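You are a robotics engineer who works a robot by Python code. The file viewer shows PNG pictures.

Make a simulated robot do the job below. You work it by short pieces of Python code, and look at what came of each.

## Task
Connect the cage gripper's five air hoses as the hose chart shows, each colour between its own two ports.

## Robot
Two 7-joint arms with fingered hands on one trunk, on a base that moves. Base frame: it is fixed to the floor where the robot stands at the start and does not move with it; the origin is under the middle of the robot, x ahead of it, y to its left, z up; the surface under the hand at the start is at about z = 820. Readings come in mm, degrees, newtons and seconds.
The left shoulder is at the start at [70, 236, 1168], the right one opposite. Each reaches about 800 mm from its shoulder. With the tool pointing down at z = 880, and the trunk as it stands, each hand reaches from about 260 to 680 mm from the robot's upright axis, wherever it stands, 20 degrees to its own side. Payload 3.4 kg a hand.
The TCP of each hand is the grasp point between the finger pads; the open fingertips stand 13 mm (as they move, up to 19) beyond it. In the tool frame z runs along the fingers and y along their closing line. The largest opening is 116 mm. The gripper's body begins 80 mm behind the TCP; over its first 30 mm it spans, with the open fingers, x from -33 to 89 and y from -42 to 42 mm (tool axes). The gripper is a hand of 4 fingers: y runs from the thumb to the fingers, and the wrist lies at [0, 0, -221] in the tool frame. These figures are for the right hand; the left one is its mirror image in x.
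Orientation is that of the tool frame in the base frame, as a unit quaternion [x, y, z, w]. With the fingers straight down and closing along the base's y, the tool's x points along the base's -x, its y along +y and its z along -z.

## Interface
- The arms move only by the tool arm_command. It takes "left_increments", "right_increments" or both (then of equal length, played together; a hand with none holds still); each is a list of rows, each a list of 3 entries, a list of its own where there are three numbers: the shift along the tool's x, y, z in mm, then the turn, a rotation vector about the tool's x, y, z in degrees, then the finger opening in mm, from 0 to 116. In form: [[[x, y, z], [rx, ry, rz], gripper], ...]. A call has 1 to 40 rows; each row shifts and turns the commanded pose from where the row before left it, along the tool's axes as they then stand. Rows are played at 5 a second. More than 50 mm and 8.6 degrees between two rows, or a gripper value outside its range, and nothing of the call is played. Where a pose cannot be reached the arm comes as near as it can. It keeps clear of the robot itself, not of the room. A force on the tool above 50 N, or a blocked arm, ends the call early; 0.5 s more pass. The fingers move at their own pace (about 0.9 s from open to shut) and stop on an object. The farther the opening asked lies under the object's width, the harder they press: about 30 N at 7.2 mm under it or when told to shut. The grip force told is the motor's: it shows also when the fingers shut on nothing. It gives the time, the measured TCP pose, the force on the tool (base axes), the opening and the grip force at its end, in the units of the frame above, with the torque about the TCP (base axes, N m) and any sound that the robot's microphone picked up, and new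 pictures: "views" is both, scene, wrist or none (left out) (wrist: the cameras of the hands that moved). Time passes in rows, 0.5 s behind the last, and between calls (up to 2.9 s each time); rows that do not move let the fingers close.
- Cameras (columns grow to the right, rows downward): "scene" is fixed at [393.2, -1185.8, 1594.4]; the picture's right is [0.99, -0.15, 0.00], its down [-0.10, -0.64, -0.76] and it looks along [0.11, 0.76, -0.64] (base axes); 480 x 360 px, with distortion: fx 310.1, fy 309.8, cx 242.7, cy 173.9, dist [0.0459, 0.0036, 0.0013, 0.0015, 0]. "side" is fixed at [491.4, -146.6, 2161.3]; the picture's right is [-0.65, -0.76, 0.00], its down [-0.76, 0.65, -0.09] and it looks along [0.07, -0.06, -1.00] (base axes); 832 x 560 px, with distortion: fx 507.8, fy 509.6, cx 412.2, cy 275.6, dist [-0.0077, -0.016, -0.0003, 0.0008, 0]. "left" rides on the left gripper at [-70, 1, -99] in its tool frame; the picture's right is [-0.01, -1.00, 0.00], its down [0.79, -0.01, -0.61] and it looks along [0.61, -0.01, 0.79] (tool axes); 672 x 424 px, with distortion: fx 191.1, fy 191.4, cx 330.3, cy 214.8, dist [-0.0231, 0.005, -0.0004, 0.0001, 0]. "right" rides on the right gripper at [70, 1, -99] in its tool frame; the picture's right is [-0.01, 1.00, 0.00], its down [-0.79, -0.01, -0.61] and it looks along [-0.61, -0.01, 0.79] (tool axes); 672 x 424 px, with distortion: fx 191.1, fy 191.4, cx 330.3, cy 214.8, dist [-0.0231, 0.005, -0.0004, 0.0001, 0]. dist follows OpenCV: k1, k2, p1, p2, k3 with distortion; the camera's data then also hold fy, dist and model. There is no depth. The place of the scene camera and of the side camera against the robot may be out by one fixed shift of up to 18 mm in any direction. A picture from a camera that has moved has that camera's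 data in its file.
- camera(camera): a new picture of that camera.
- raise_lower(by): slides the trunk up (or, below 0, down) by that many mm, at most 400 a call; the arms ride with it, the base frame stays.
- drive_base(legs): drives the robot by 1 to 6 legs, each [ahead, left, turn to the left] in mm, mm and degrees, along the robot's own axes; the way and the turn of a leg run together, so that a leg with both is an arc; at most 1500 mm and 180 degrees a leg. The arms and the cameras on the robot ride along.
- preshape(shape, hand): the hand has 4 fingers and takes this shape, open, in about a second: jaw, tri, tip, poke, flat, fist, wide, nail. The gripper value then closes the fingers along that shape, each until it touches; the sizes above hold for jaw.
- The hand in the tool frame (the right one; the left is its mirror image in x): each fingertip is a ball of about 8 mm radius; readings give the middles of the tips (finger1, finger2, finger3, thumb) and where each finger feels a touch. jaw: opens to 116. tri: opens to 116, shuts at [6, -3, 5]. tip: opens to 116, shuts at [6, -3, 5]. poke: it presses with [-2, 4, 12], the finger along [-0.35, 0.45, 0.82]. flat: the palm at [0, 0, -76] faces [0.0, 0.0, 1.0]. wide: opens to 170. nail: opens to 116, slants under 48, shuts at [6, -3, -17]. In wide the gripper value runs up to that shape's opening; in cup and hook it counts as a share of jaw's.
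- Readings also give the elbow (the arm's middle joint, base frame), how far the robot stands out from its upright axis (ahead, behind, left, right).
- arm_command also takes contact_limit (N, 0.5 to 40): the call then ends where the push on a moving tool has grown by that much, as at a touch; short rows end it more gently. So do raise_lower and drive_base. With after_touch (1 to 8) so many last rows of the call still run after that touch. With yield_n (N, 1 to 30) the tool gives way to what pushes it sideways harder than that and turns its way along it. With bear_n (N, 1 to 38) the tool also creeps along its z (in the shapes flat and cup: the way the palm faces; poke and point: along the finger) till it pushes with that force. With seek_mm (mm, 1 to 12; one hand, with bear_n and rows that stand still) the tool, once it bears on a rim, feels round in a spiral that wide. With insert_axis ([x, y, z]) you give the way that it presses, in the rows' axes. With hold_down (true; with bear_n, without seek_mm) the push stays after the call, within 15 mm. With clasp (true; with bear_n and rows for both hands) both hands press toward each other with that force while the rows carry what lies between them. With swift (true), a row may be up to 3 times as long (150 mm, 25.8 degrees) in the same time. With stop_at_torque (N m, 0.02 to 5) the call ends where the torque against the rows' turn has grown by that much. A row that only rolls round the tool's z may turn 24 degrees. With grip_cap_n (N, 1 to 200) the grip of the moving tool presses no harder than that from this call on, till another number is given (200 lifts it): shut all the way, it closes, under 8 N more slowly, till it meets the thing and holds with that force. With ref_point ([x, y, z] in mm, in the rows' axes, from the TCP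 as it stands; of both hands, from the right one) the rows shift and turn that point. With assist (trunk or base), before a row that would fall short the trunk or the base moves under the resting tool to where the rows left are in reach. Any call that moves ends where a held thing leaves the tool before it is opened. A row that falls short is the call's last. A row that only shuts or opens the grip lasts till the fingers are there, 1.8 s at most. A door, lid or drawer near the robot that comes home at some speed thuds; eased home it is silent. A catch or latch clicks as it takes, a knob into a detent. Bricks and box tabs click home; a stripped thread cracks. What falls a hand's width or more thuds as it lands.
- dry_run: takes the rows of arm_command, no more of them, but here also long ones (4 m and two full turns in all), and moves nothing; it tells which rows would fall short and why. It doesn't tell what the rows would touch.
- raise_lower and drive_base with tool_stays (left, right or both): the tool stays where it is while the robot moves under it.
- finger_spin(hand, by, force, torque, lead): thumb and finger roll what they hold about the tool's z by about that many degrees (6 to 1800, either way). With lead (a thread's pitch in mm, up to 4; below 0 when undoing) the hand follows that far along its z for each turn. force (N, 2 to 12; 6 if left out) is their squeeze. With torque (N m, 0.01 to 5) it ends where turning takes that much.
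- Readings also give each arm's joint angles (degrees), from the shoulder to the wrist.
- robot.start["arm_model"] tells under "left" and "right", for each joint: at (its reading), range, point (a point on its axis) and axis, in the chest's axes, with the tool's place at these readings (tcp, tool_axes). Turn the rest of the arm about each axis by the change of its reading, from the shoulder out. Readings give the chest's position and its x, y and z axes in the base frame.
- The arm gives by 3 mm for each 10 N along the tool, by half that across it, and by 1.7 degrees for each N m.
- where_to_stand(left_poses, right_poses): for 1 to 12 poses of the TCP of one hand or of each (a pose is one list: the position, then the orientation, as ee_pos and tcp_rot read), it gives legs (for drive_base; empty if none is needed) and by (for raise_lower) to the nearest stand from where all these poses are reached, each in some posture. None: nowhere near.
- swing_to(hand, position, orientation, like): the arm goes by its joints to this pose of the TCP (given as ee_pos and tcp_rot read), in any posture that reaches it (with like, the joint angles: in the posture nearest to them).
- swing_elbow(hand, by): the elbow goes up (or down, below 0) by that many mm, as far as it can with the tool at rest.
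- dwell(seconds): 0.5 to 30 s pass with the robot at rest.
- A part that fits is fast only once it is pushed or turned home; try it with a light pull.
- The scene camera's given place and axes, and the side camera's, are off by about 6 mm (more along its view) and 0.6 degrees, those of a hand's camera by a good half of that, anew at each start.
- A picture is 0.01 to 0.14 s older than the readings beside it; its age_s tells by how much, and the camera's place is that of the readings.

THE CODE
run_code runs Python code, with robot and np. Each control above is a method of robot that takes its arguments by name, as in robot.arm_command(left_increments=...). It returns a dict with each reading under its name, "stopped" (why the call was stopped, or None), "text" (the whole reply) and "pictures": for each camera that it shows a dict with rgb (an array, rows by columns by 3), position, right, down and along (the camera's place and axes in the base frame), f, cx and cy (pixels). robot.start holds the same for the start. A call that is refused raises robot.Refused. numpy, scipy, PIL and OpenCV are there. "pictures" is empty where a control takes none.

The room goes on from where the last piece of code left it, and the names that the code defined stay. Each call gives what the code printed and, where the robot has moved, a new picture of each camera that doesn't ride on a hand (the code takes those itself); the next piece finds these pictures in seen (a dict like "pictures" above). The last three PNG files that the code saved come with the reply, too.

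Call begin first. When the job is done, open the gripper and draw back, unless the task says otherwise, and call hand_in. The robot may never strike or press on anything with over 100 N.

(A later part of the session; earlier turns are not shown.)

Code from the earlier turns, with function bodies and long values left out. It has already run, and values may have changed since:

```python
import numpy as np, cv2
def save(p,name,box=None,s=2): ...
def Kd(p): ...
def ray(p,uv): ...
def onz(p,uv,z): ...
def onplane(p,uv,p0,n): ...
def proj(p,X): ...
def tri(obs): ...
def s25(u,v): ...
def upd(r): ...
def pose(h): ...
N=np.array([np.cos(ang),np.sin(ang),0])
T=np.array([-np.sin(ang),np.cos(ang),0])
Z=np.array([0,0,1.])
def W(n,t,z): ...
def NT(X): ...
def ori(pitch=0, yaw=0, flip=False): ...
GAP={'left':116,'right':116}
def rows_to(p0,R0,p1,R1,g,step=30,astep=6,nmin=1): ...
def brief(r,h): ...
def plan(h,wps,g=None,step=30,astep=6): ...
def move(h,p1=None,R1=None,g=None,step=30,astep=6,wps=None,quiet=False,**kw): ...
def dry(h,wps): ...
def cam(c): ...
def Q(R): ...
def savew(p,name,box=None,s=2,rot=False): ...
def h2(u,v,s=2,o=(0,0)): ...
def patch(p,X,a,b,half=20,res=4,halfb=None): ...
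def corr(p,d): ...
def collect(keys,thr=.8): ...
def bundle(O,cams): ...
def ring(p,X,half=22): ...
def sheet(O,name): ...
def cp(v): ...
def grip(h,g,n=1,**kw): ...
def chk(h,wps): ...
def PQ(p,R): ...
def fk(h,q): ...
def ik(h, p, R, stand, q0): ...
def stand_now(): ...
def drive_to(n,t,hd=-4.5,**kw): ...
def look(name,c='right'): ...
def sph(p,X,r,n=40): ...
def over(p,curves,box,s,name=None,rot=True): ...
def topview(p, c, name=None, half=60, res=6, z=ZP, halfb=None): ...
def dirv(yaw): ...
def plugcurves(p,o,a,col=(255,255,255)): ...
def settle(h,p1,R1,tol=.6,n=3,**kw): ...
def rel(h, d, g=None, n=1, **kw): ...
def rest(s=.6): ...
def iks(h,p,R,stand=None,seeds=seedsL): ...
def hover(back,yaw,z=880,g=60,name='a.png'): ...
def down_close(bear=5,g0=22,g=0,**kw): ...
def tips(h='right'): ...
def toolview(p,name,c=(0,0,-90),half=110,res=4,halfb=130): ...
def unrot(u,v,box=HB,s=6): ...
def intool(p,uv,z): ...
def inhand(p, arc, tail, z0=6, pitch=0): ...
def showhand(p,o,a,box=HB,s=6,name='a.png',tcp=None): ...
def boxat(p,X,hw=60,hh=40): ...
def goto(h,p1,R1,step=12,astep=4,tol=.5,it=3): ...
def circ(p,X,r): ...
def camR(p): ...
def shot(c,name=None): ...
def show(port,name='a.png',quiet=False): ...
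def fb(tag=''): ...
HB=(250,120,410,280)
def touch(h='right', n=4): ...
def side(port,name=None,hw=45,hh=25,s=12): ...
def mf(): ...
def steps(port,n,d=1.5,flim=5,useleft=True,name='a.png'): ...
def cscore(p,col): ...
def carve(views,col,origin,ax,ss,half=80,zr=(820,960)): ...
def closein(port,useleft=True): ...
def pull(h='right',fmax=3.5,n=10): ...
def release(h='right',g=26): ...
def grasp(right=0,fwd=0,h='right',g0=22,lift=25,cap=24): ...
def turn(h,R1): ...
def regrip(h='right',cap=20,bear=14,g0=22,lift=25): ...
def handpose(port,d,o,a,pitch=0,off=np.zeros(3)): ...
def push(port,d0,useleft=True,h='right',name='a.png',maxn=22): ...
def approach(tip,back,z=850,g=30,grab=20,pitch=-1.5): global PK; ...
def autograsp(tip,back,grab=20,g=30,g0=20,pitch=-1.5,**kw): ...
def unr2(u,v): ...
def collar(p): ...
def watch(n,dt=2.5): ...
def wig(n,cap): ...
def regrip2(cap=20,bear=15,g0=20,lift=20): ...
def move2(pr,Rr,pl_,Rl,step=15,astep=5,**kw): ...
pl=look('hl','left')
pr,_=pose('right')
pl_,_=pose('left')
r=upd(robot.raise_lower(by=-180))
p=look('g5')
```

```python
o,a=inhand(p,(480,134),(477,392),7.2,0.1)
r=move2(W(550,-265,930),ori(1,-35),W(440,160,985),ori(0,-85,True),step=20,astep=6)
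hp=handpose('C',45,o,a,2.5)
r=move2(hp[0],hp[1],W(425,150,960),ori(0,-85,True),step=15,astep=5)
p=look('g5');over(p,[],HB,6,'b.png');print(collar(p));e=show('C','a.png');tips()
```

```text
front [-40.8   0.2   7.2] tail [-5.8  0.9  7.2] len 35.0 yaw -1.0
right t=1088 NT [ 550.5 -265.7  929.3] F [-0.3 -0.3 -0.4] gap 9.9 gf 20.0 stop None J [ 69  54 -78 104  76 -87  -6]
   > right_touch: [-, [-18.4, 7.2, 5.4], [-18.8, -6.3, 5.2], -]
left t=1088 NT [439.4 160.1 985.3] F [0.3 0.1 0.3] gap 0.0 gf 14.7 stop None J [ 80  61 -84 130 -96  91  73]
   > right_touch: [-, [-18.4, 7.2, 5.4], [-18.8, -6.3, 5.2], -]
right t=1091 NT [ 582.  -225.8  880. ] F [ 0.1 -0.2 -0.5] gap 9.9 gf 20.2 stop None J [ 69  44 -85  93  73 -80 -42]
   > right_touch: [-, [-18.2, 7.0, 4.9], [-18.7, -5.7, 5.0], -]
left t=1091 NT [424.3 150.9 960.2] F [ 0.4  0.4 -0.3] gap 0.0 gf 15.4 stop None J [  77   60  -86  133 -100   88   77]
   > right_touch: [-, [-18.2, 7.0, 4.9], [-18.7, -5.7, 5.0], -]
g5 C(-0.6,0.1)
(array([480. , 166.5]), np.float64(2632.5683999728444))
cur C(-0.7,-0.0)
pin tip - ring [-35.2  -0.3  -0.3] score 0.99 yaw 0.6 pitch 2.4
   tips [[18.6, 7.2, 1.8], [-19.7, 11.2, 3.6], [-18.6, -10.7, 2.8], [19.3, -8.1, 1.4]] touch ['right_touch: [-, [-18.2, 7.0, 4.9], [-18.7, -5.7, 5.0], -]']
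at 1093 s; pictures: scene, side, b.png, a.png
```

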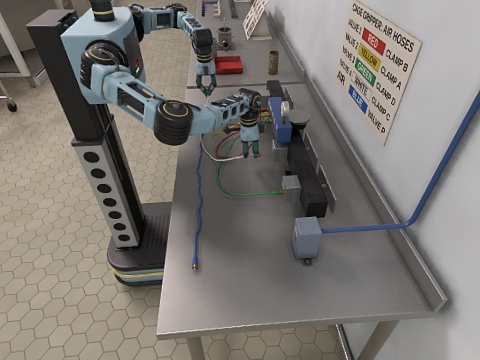

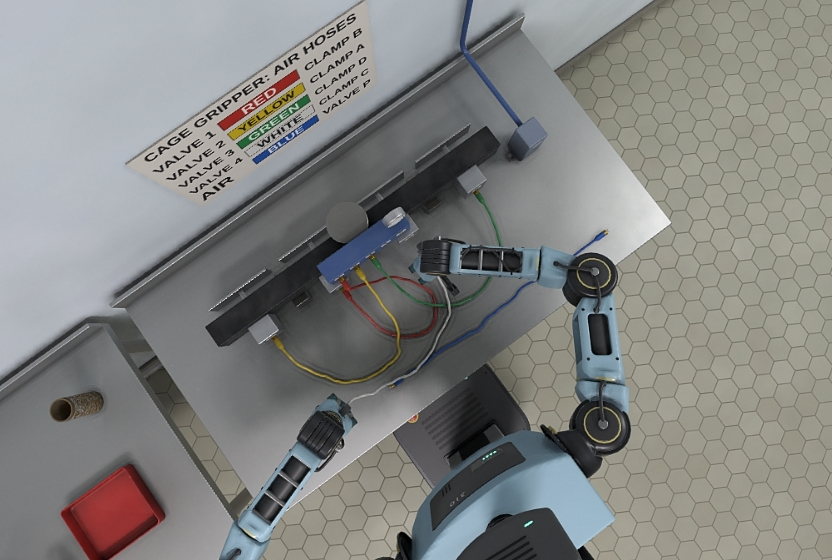

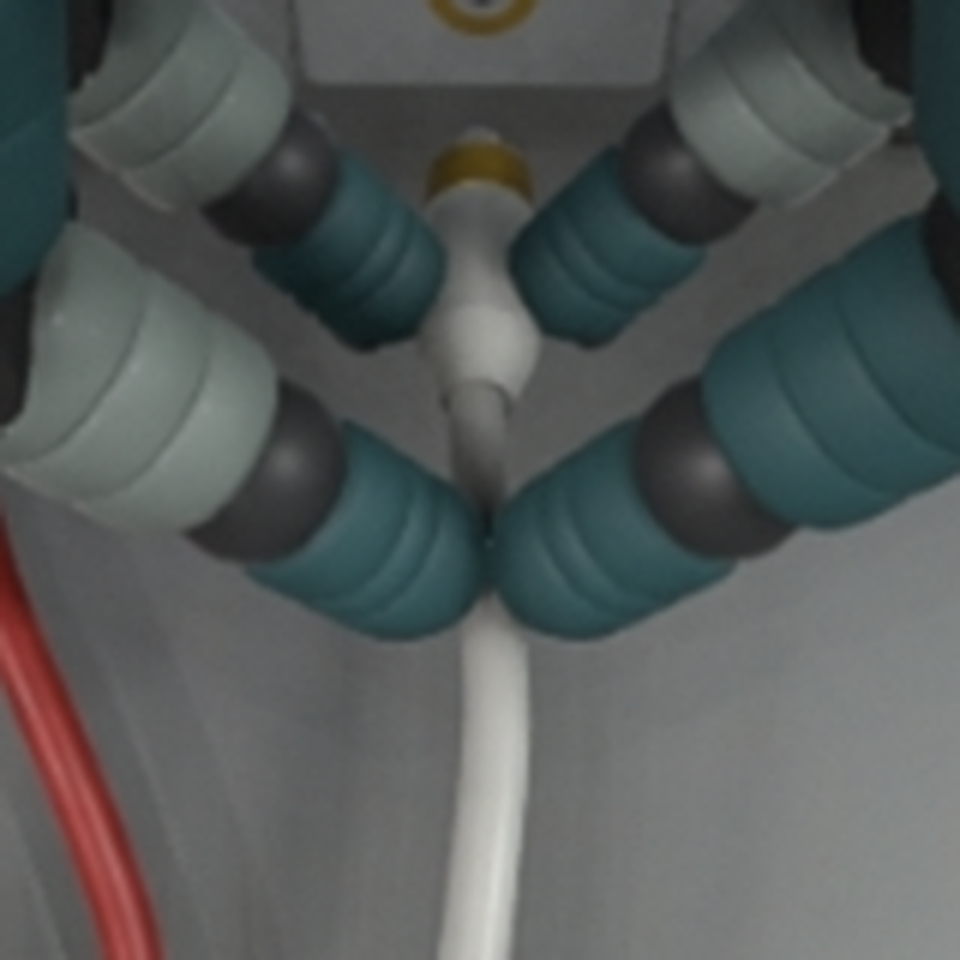

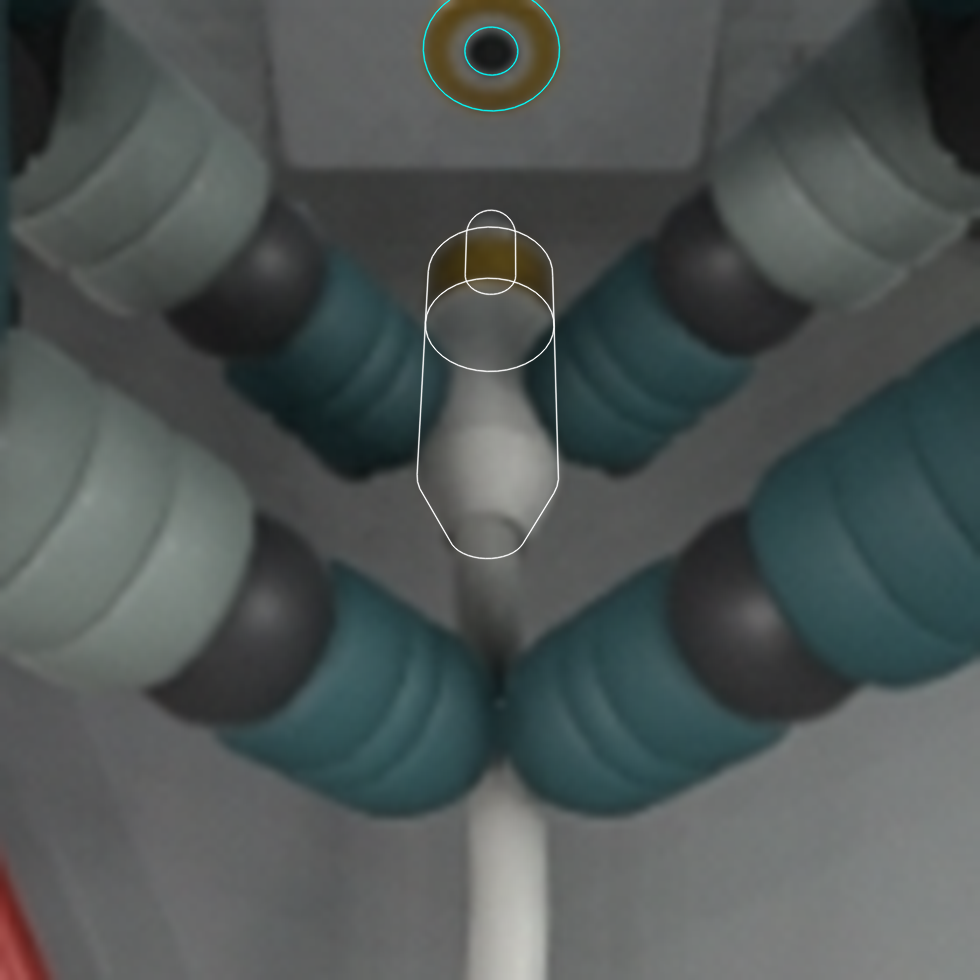

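```python
move('right',wps=[(W(580,-265,870),ori(-1,-18)),(W(580,-268,843),ori(-2.2,-18))],step=15,astep=6,quiet=True)
r=rel('right',-Z*9,n=4,contact_limit=4);brief(r,'right')
grip('right',20,4);rest(.5)
p=look('g2');over(p,[],HB,6,'a.png');savew(p,'b.png',rot=True)
```

```text
right t=1096 NT [ 579.5 -265.7  837. ] F [-2.  -1.1  1.9] gap 9.9 gf 20.1 stop None J [ 64  45 -83  84  74 -78 -32]
   > right_touch: [-, [-19.2, 7.2, 5.4], [-18.8, -6.0, 4.8], -]
g2 AIR(7.8,1.0)
at 1098 s; pictures: scene, side, a.png, b.png
```

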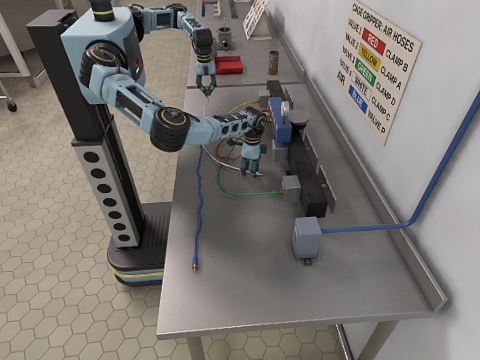

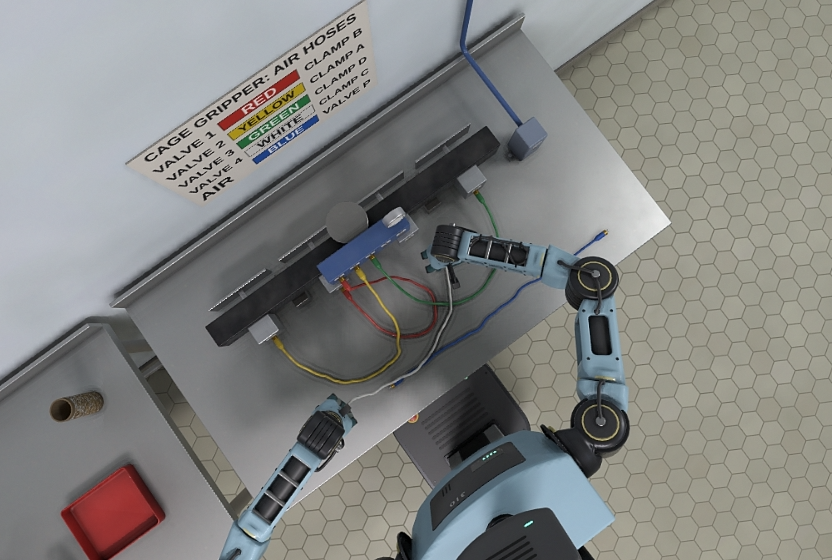

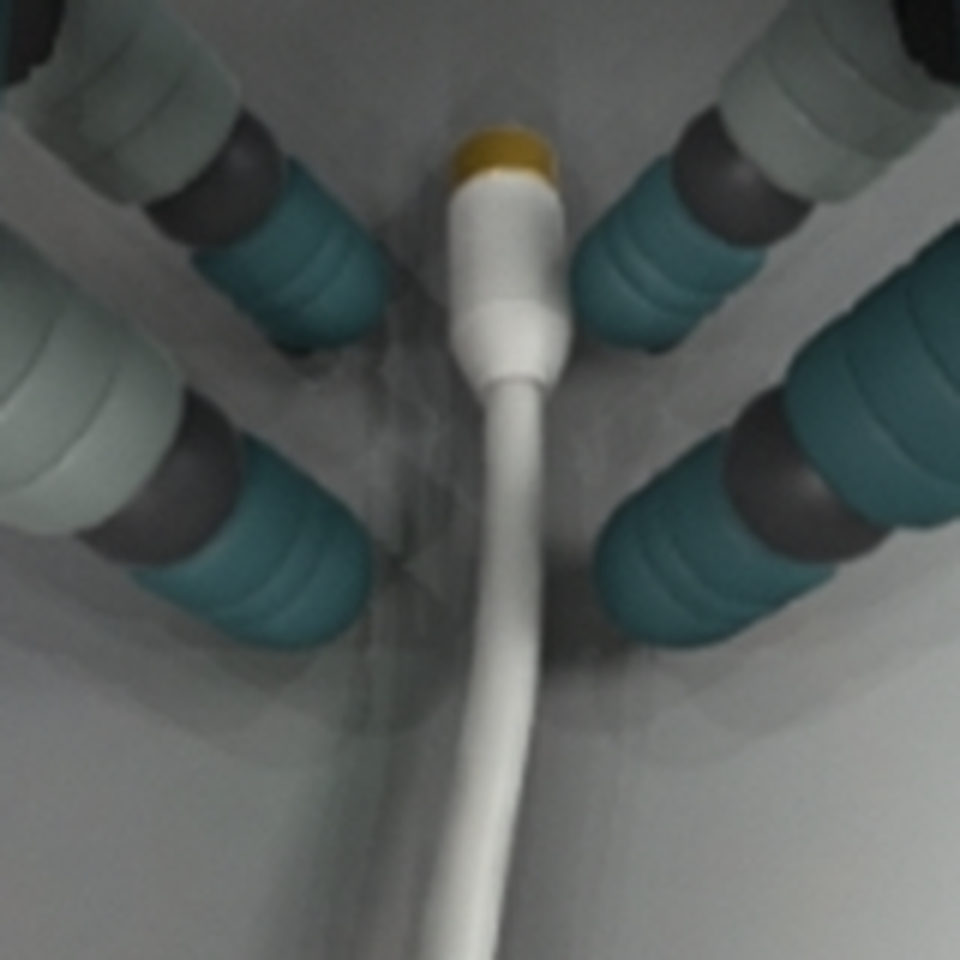

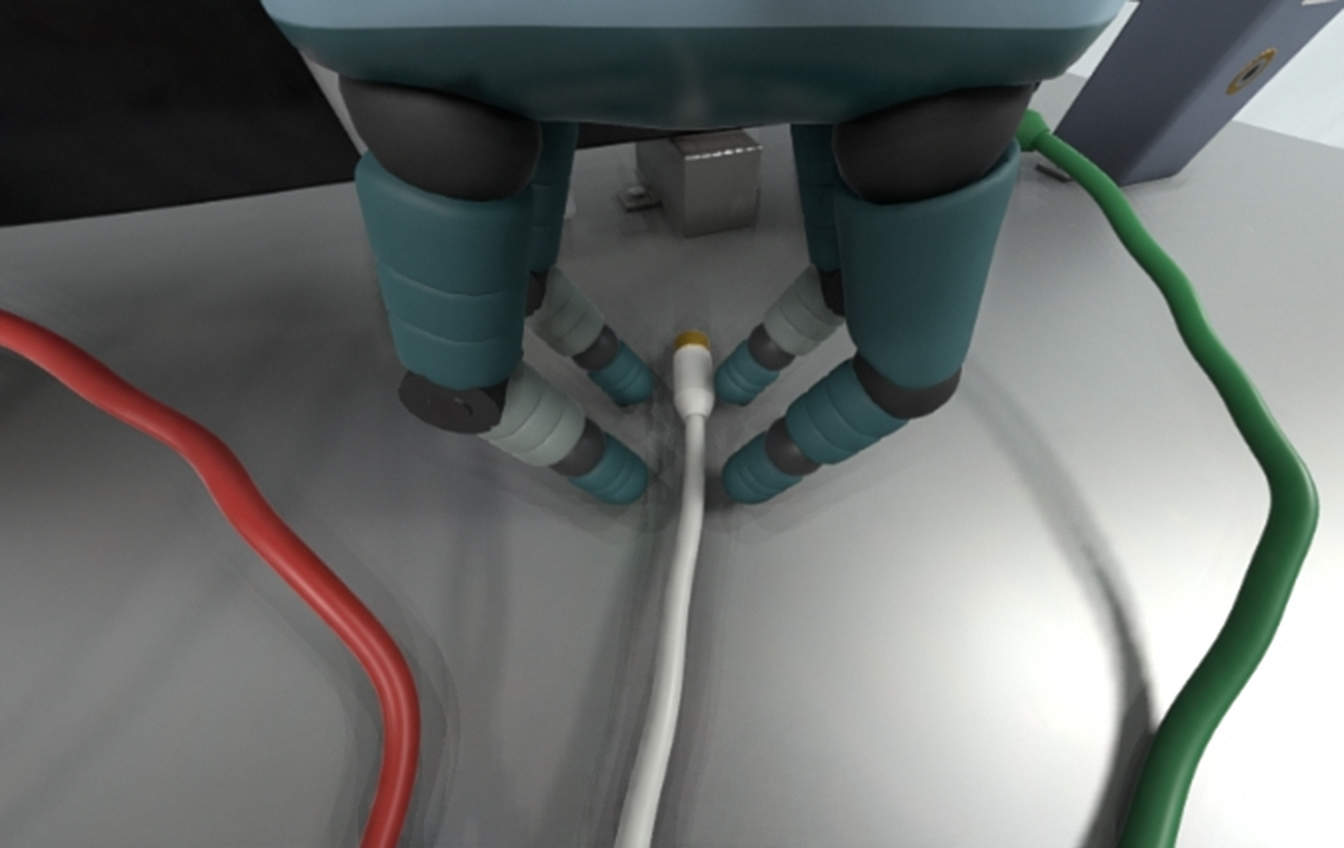

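```python
rel('right',-dirv(-18)*0.5,n=1)
p=regrip2(lift=25)
```

```text
right t=1100 NT [ 578.6 -266.2  834.6] F [-2.6 -0.7 14.1] gap 19.2 gf 0.1 stop None J [ 64  45 -83  84  74 -77 -31]
   > right_touch: [-, [-22.7, 18.0, 14.3], [-22.4, -20.4, 14.1], -]
right t=1102 NT [ 579.1 -266.9  832.6] F [-0.8 -2.4 14.9] gap 10.9 gf 16.0 stop None J [ 63  45 -83  84  73 -77 -31]
   > right_touch: [-, [-19.7, 7.9, 5.7], [-20.9, -9.6, 7.3], -]
   tips [[19.7, 8.4, 3.1], [-19.1, 9.4, 3.0], [-19.2, -13.3, 2.3], [18.5, -9.5, 2.3]] touch ['right_touch: [-, [-19.7, 7.9, 5.7], [-20.9, -9.6, 7.3], -]']
right t=1104 NT [ 579.1 -266.9  832.5] F [-1.3 -2.8 13.7] gap 10.8 gf 20.4 stop None J [ 63  45 -83  84  73 -77 -31]
   > right_touch: [-, [-19.3, 6.5, 5.9], [-19.8, -10.5, 6.6], -]
   tips [[19.7, 8.4, 3.1], [-19.1, 9.4, 3.0], [-19.2, -13.3, 2.3], [19.3, -8.8, 3.2]] touch ['right_touch: [-, [-19.3, 6.5, 5.9], [-19.8, -10.5, 6.6], -]']
z0 at front tips 5.0 pitch -1.2
   tips [[19.7, 8.4, 3.1], [-19.1, 9.4, 3.0], [-19.2, -13.3, 2.3], [19.3, -8.8, 3.2]] touch ['right_touch: [-, [-19.4, 6.4, 4.6], [-18.9, -8.4, 4.0], -]']
g5 AIR(6.5,-0.1)
(array([488.3, 146.1]), np.float64(2995.7857113418236))
at 1106 s; pictures: scene, side, b.png
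```

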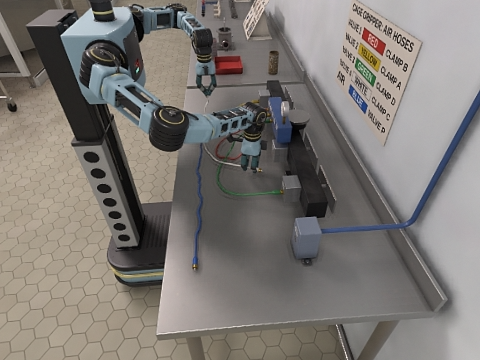

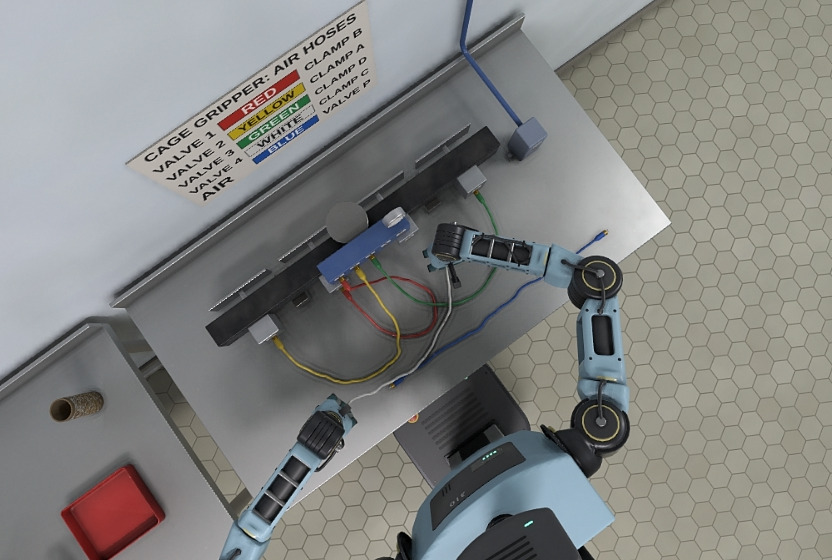

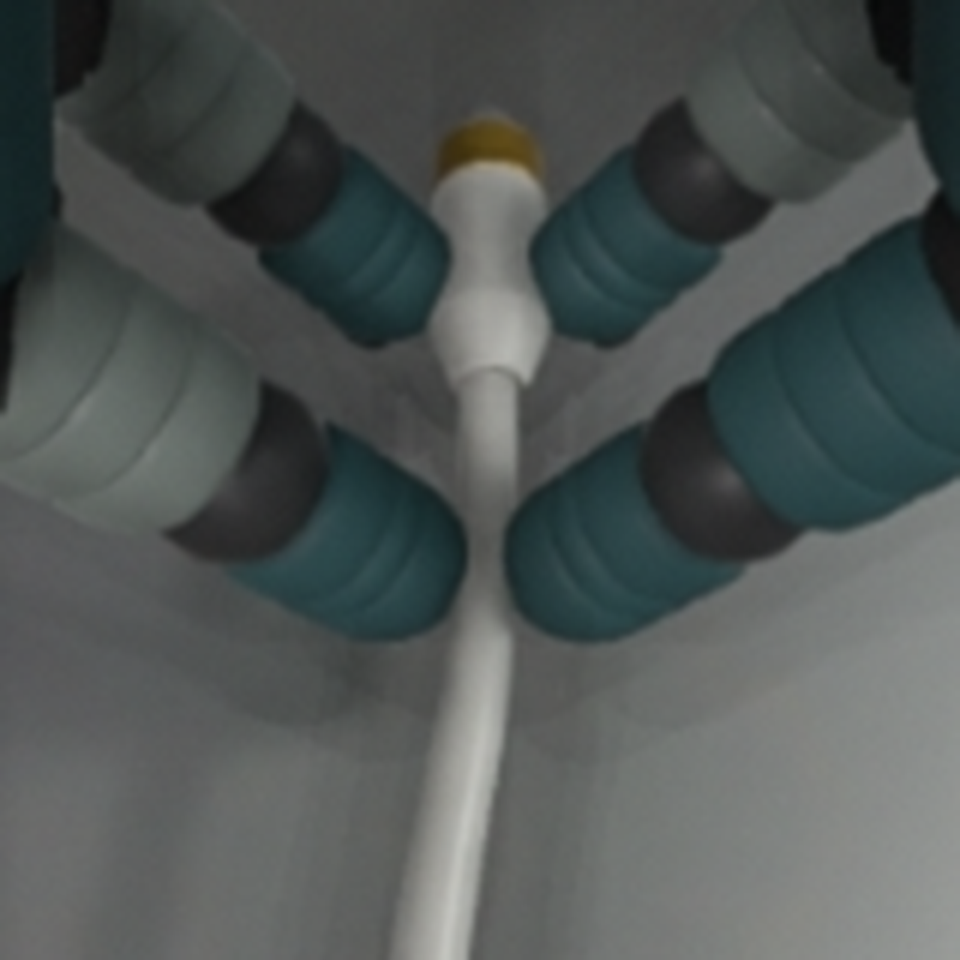

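```python
o,a=inhand(p,(490,117),(490,378),5.7,0.9)
move('right',wps=[(W(580,-255,881),ori(0,-10)),handpose('C',45,o,a,2.5)],step=15,astep=5,quiet=True)
p=look('g5');over(p,[],HB,6,'b.png');print(collar(p))
e=closein('C',useleft=False)
```

```text
front [-41.9  -1.    5.4] tail [-6.8 -0.6  6. ] len 35.2 yaw -0.7
g5 C(0.1,-0.2)
(array([488.7, 147.4]), np.float64(2705.360255692566))
cur C(0.1,-0.2)
pin tip - ring [-35.2   0.9  -2.5] score 0.99 yaw 0.6 pitch 2.2
cur C(0.1,0.9)
pin tip - ring [-22.3   0.1   0.2] score 0.99 yaw 0.5 pitch 2.3
cur C(0.1,2.1)
pin tip - ring [-14.5  -0.1   0.4] score 0.98 yaw 0.4 pitch 2.3
F [ 0.2  0.2 -0.4]
cur C(-0.0,0.6)
pin tip - ring [-3.6  0.1 -0.1] score 0.78 yaw 0.4 pitch 2.2
at 1113 s; pictures: scene, side, b.png, a.png
```

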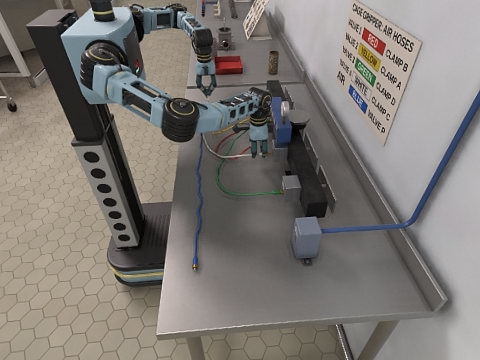

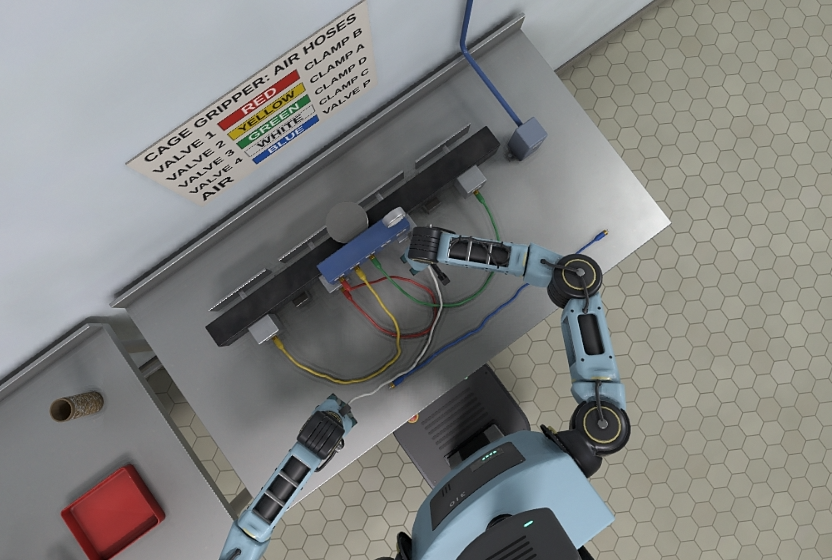

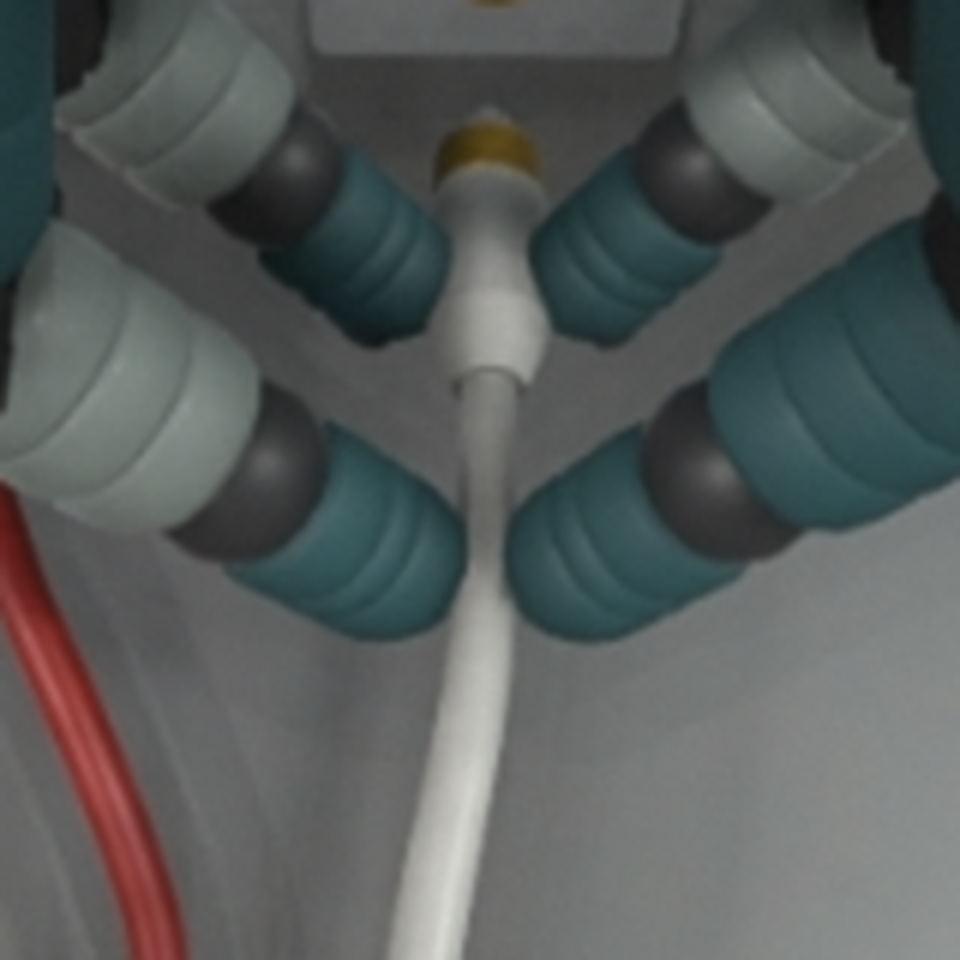

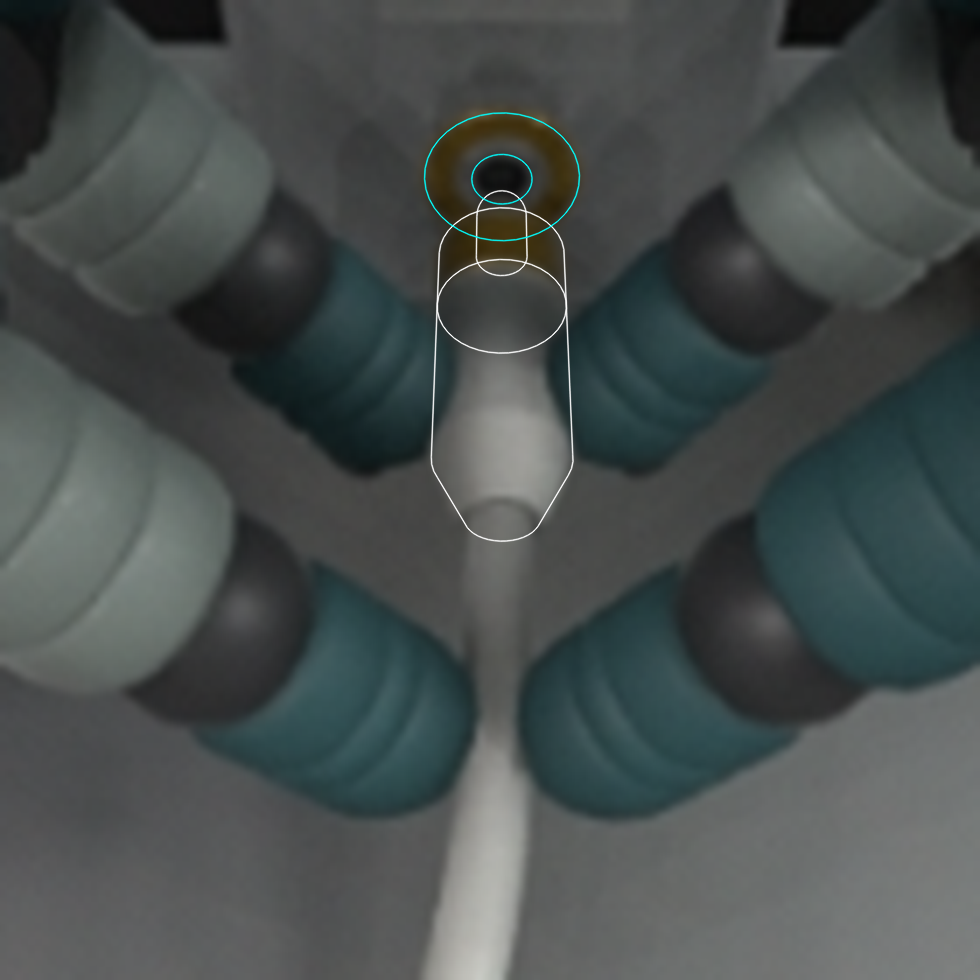

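```python
snap,d,F=push('C',-4.8)
```

```text
-2.8 [ 0.1 -0.  -0.3] Tq [-0.03, -0.02, 0.03] same 0.99 []
-0.8 [ 0.1 -0.1 -0.4] Tq [-0.0, 0.03, 0.02] same 0.99 []
0.5 [ 0.  -0.9  0.1] Tq [0.02, 0.04, -0.05] same 0.99 []
1.8 [-1.8 -0.4 -0.6] Tq [-0.05, 0.01, 0.0] same 0.99 []
3.1 [-3.  -0.2 -0.4] Tq [-0.02, 0.02, -0.02] same 0.99 []
4.4 [-3.9 -0.2 -0.6] Tq [0.05, 0.03, -0.03] same 0.99 []
5.7 [-5.  -0.4 -0.4] Tq [0.01, 0.03, -0.02] same 0.99 []
7.0 [-7.7 -0.1 -0.6] Tq [-0.01, 0.06, 0.01] same 0.99 []
8.3 [-8.6 -0.2 -0.6] Tq [-0.01, 0.02, -0.04] same 0.99 []
9.6 [-11.2  -0.4  -0.3] Tq [0.02, 0.05, 0.0] same 0.99 []
10.9 [-8.1 -0.4 -0.1] Tq [-0.01, -0.0, -0.02] same 0.99 []
12.2 [-9.  -0.5 -0.2] Tq [-0.04, 0.03, -0.04] same 0.99 ['heard: snap']
13.5 [-8.7  0.   0. ] Tq [0.01, 0.03, -0.03] same 0.99 []
14.8 [-13.7  -1.4   0.5] Tq [-0.01, 0.1, -0.04] same 0.99 []
   tips [[19.7, 8.4, 3.1], [-19.1, 9.4, 3.0], [-19.4, -12.2, 2.8], [18.9, -8.4, 2.8]] touch ['right_touch: [-, [-17.7, 6.1, 4.0], [-19.1, -8.4, 4.5], -]']
at 1128 s; pictures: scene, side, a.png
```

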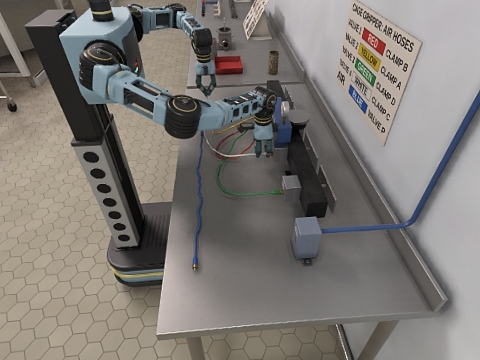

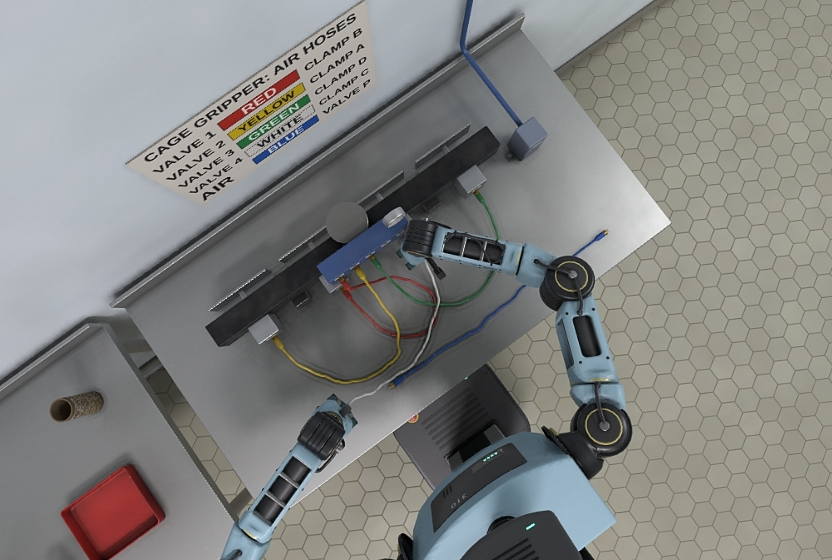

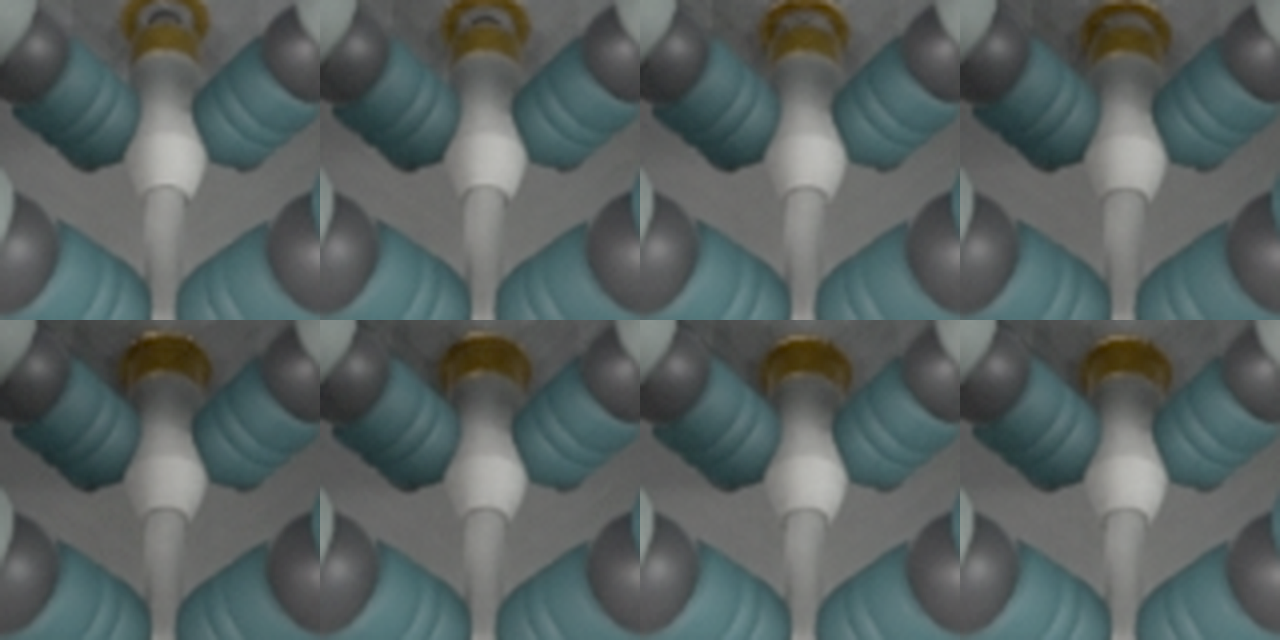

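```python
F=pull(n=7)
release(g=24)
move('right',wps=[(W(585,-235,960),ori(0,0)),(W(540,-260,1040),ori(0,15))],g=24,quiet=True)
wl=[(W(418,192,900),ori(0,-92,True)),(W(418,188,878),ori(0,-92,True)),(W(420,170,852),ori(0,-95,True)),(W(420,158,839),ori(0,-97,True))]
if chk('left',wl):
    move('left',wps=wl,step=10,contact_limit=4)
    pl=look('hl','left');savew(pl,'a.png',rot=True)
p=look('hv');savew(p,'b.png',rot=True)
```

```text
pull [-8.6 -1.1  1.6]; pull [-4.9 -0.9  1.5]; pull [ 1.6 -0.9  0.2]; pull [ 4.7 -0.9  0.7]; 
released F [ 0.1 -0.7 -0.3]
None
left t=1146 NT [420.8 158.9 839. ] F [-0.6  1.  -0.4] gap 0.0 gf 15.3 stop None J [  66   58  -98  124 -117   75   63]
    err 1.2 mm 0.3 deg
hl 
hv AIR(-0.3,1.2) P(-0.8,-1.0)
at 1146 s; pictures: scene, side, a.png, b.png
```

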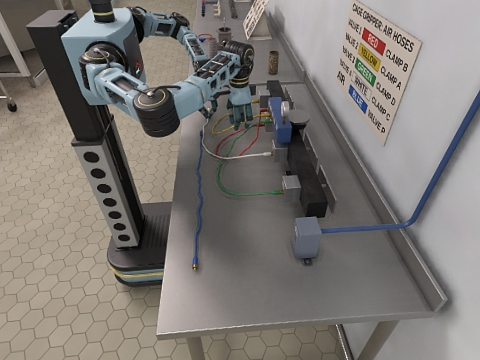

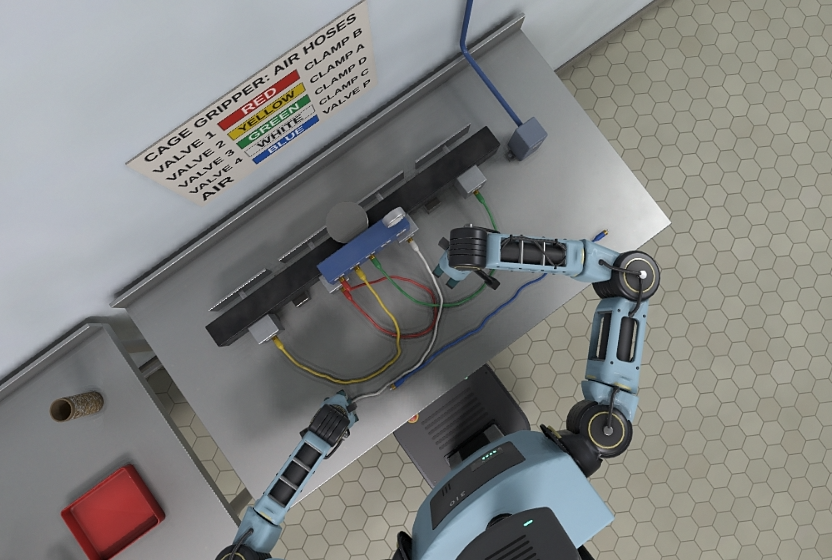

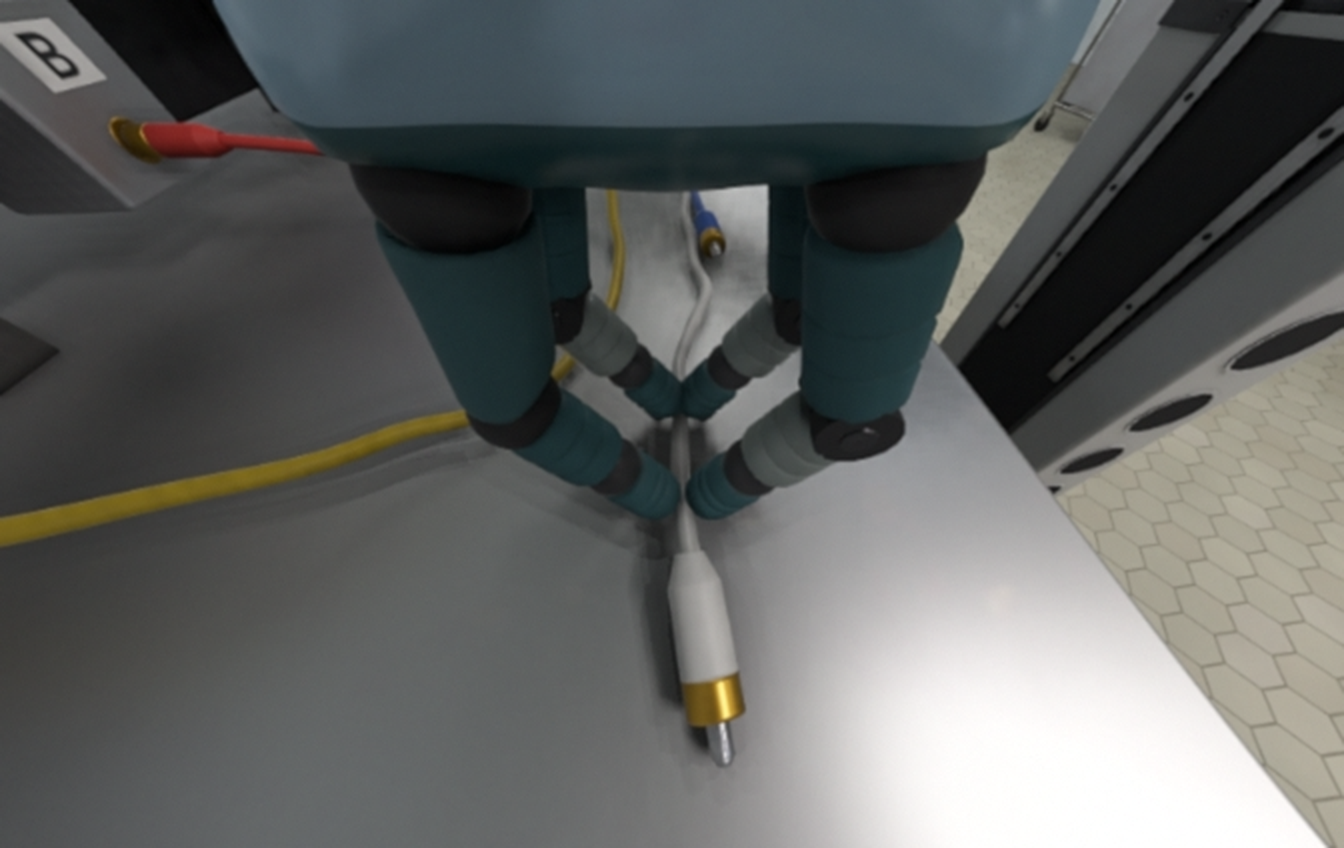

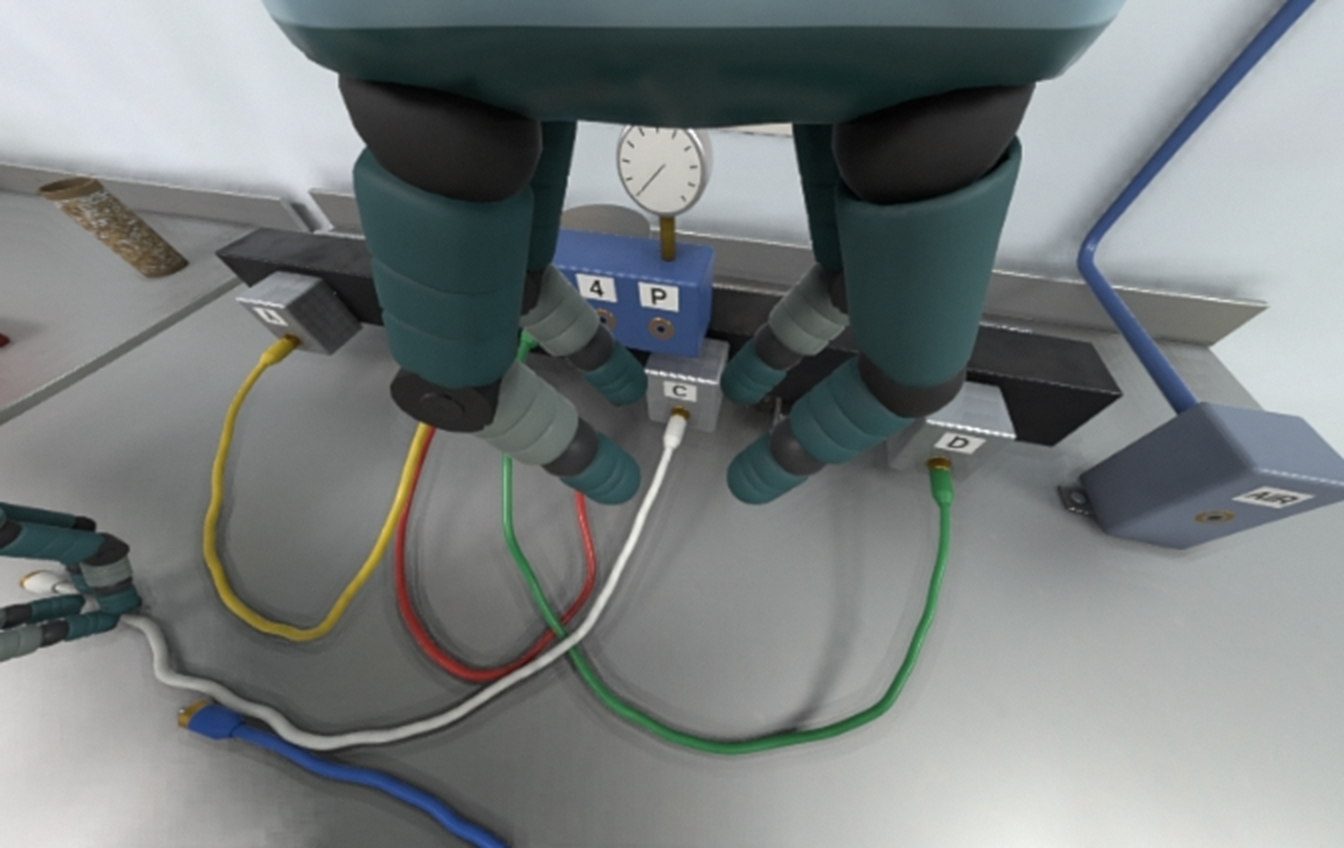

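```python
r=rel('left',-Z*3,n=2,contact_limit=3);grip('left',18,4);rest(.5)
rel('left',Z*12,n=4);rest(.5)
pl=look('hl','left');savew(pl,'a.png',rot=True)
rel('left',Z*50,n=4);rest(.5)
pl=look('hl','left');topview(pl,W(410,170,0),'b.png',120,4)
```

```text
hl 
hl
at 1152 s; pictures: scene, side, a.png, b.png
```

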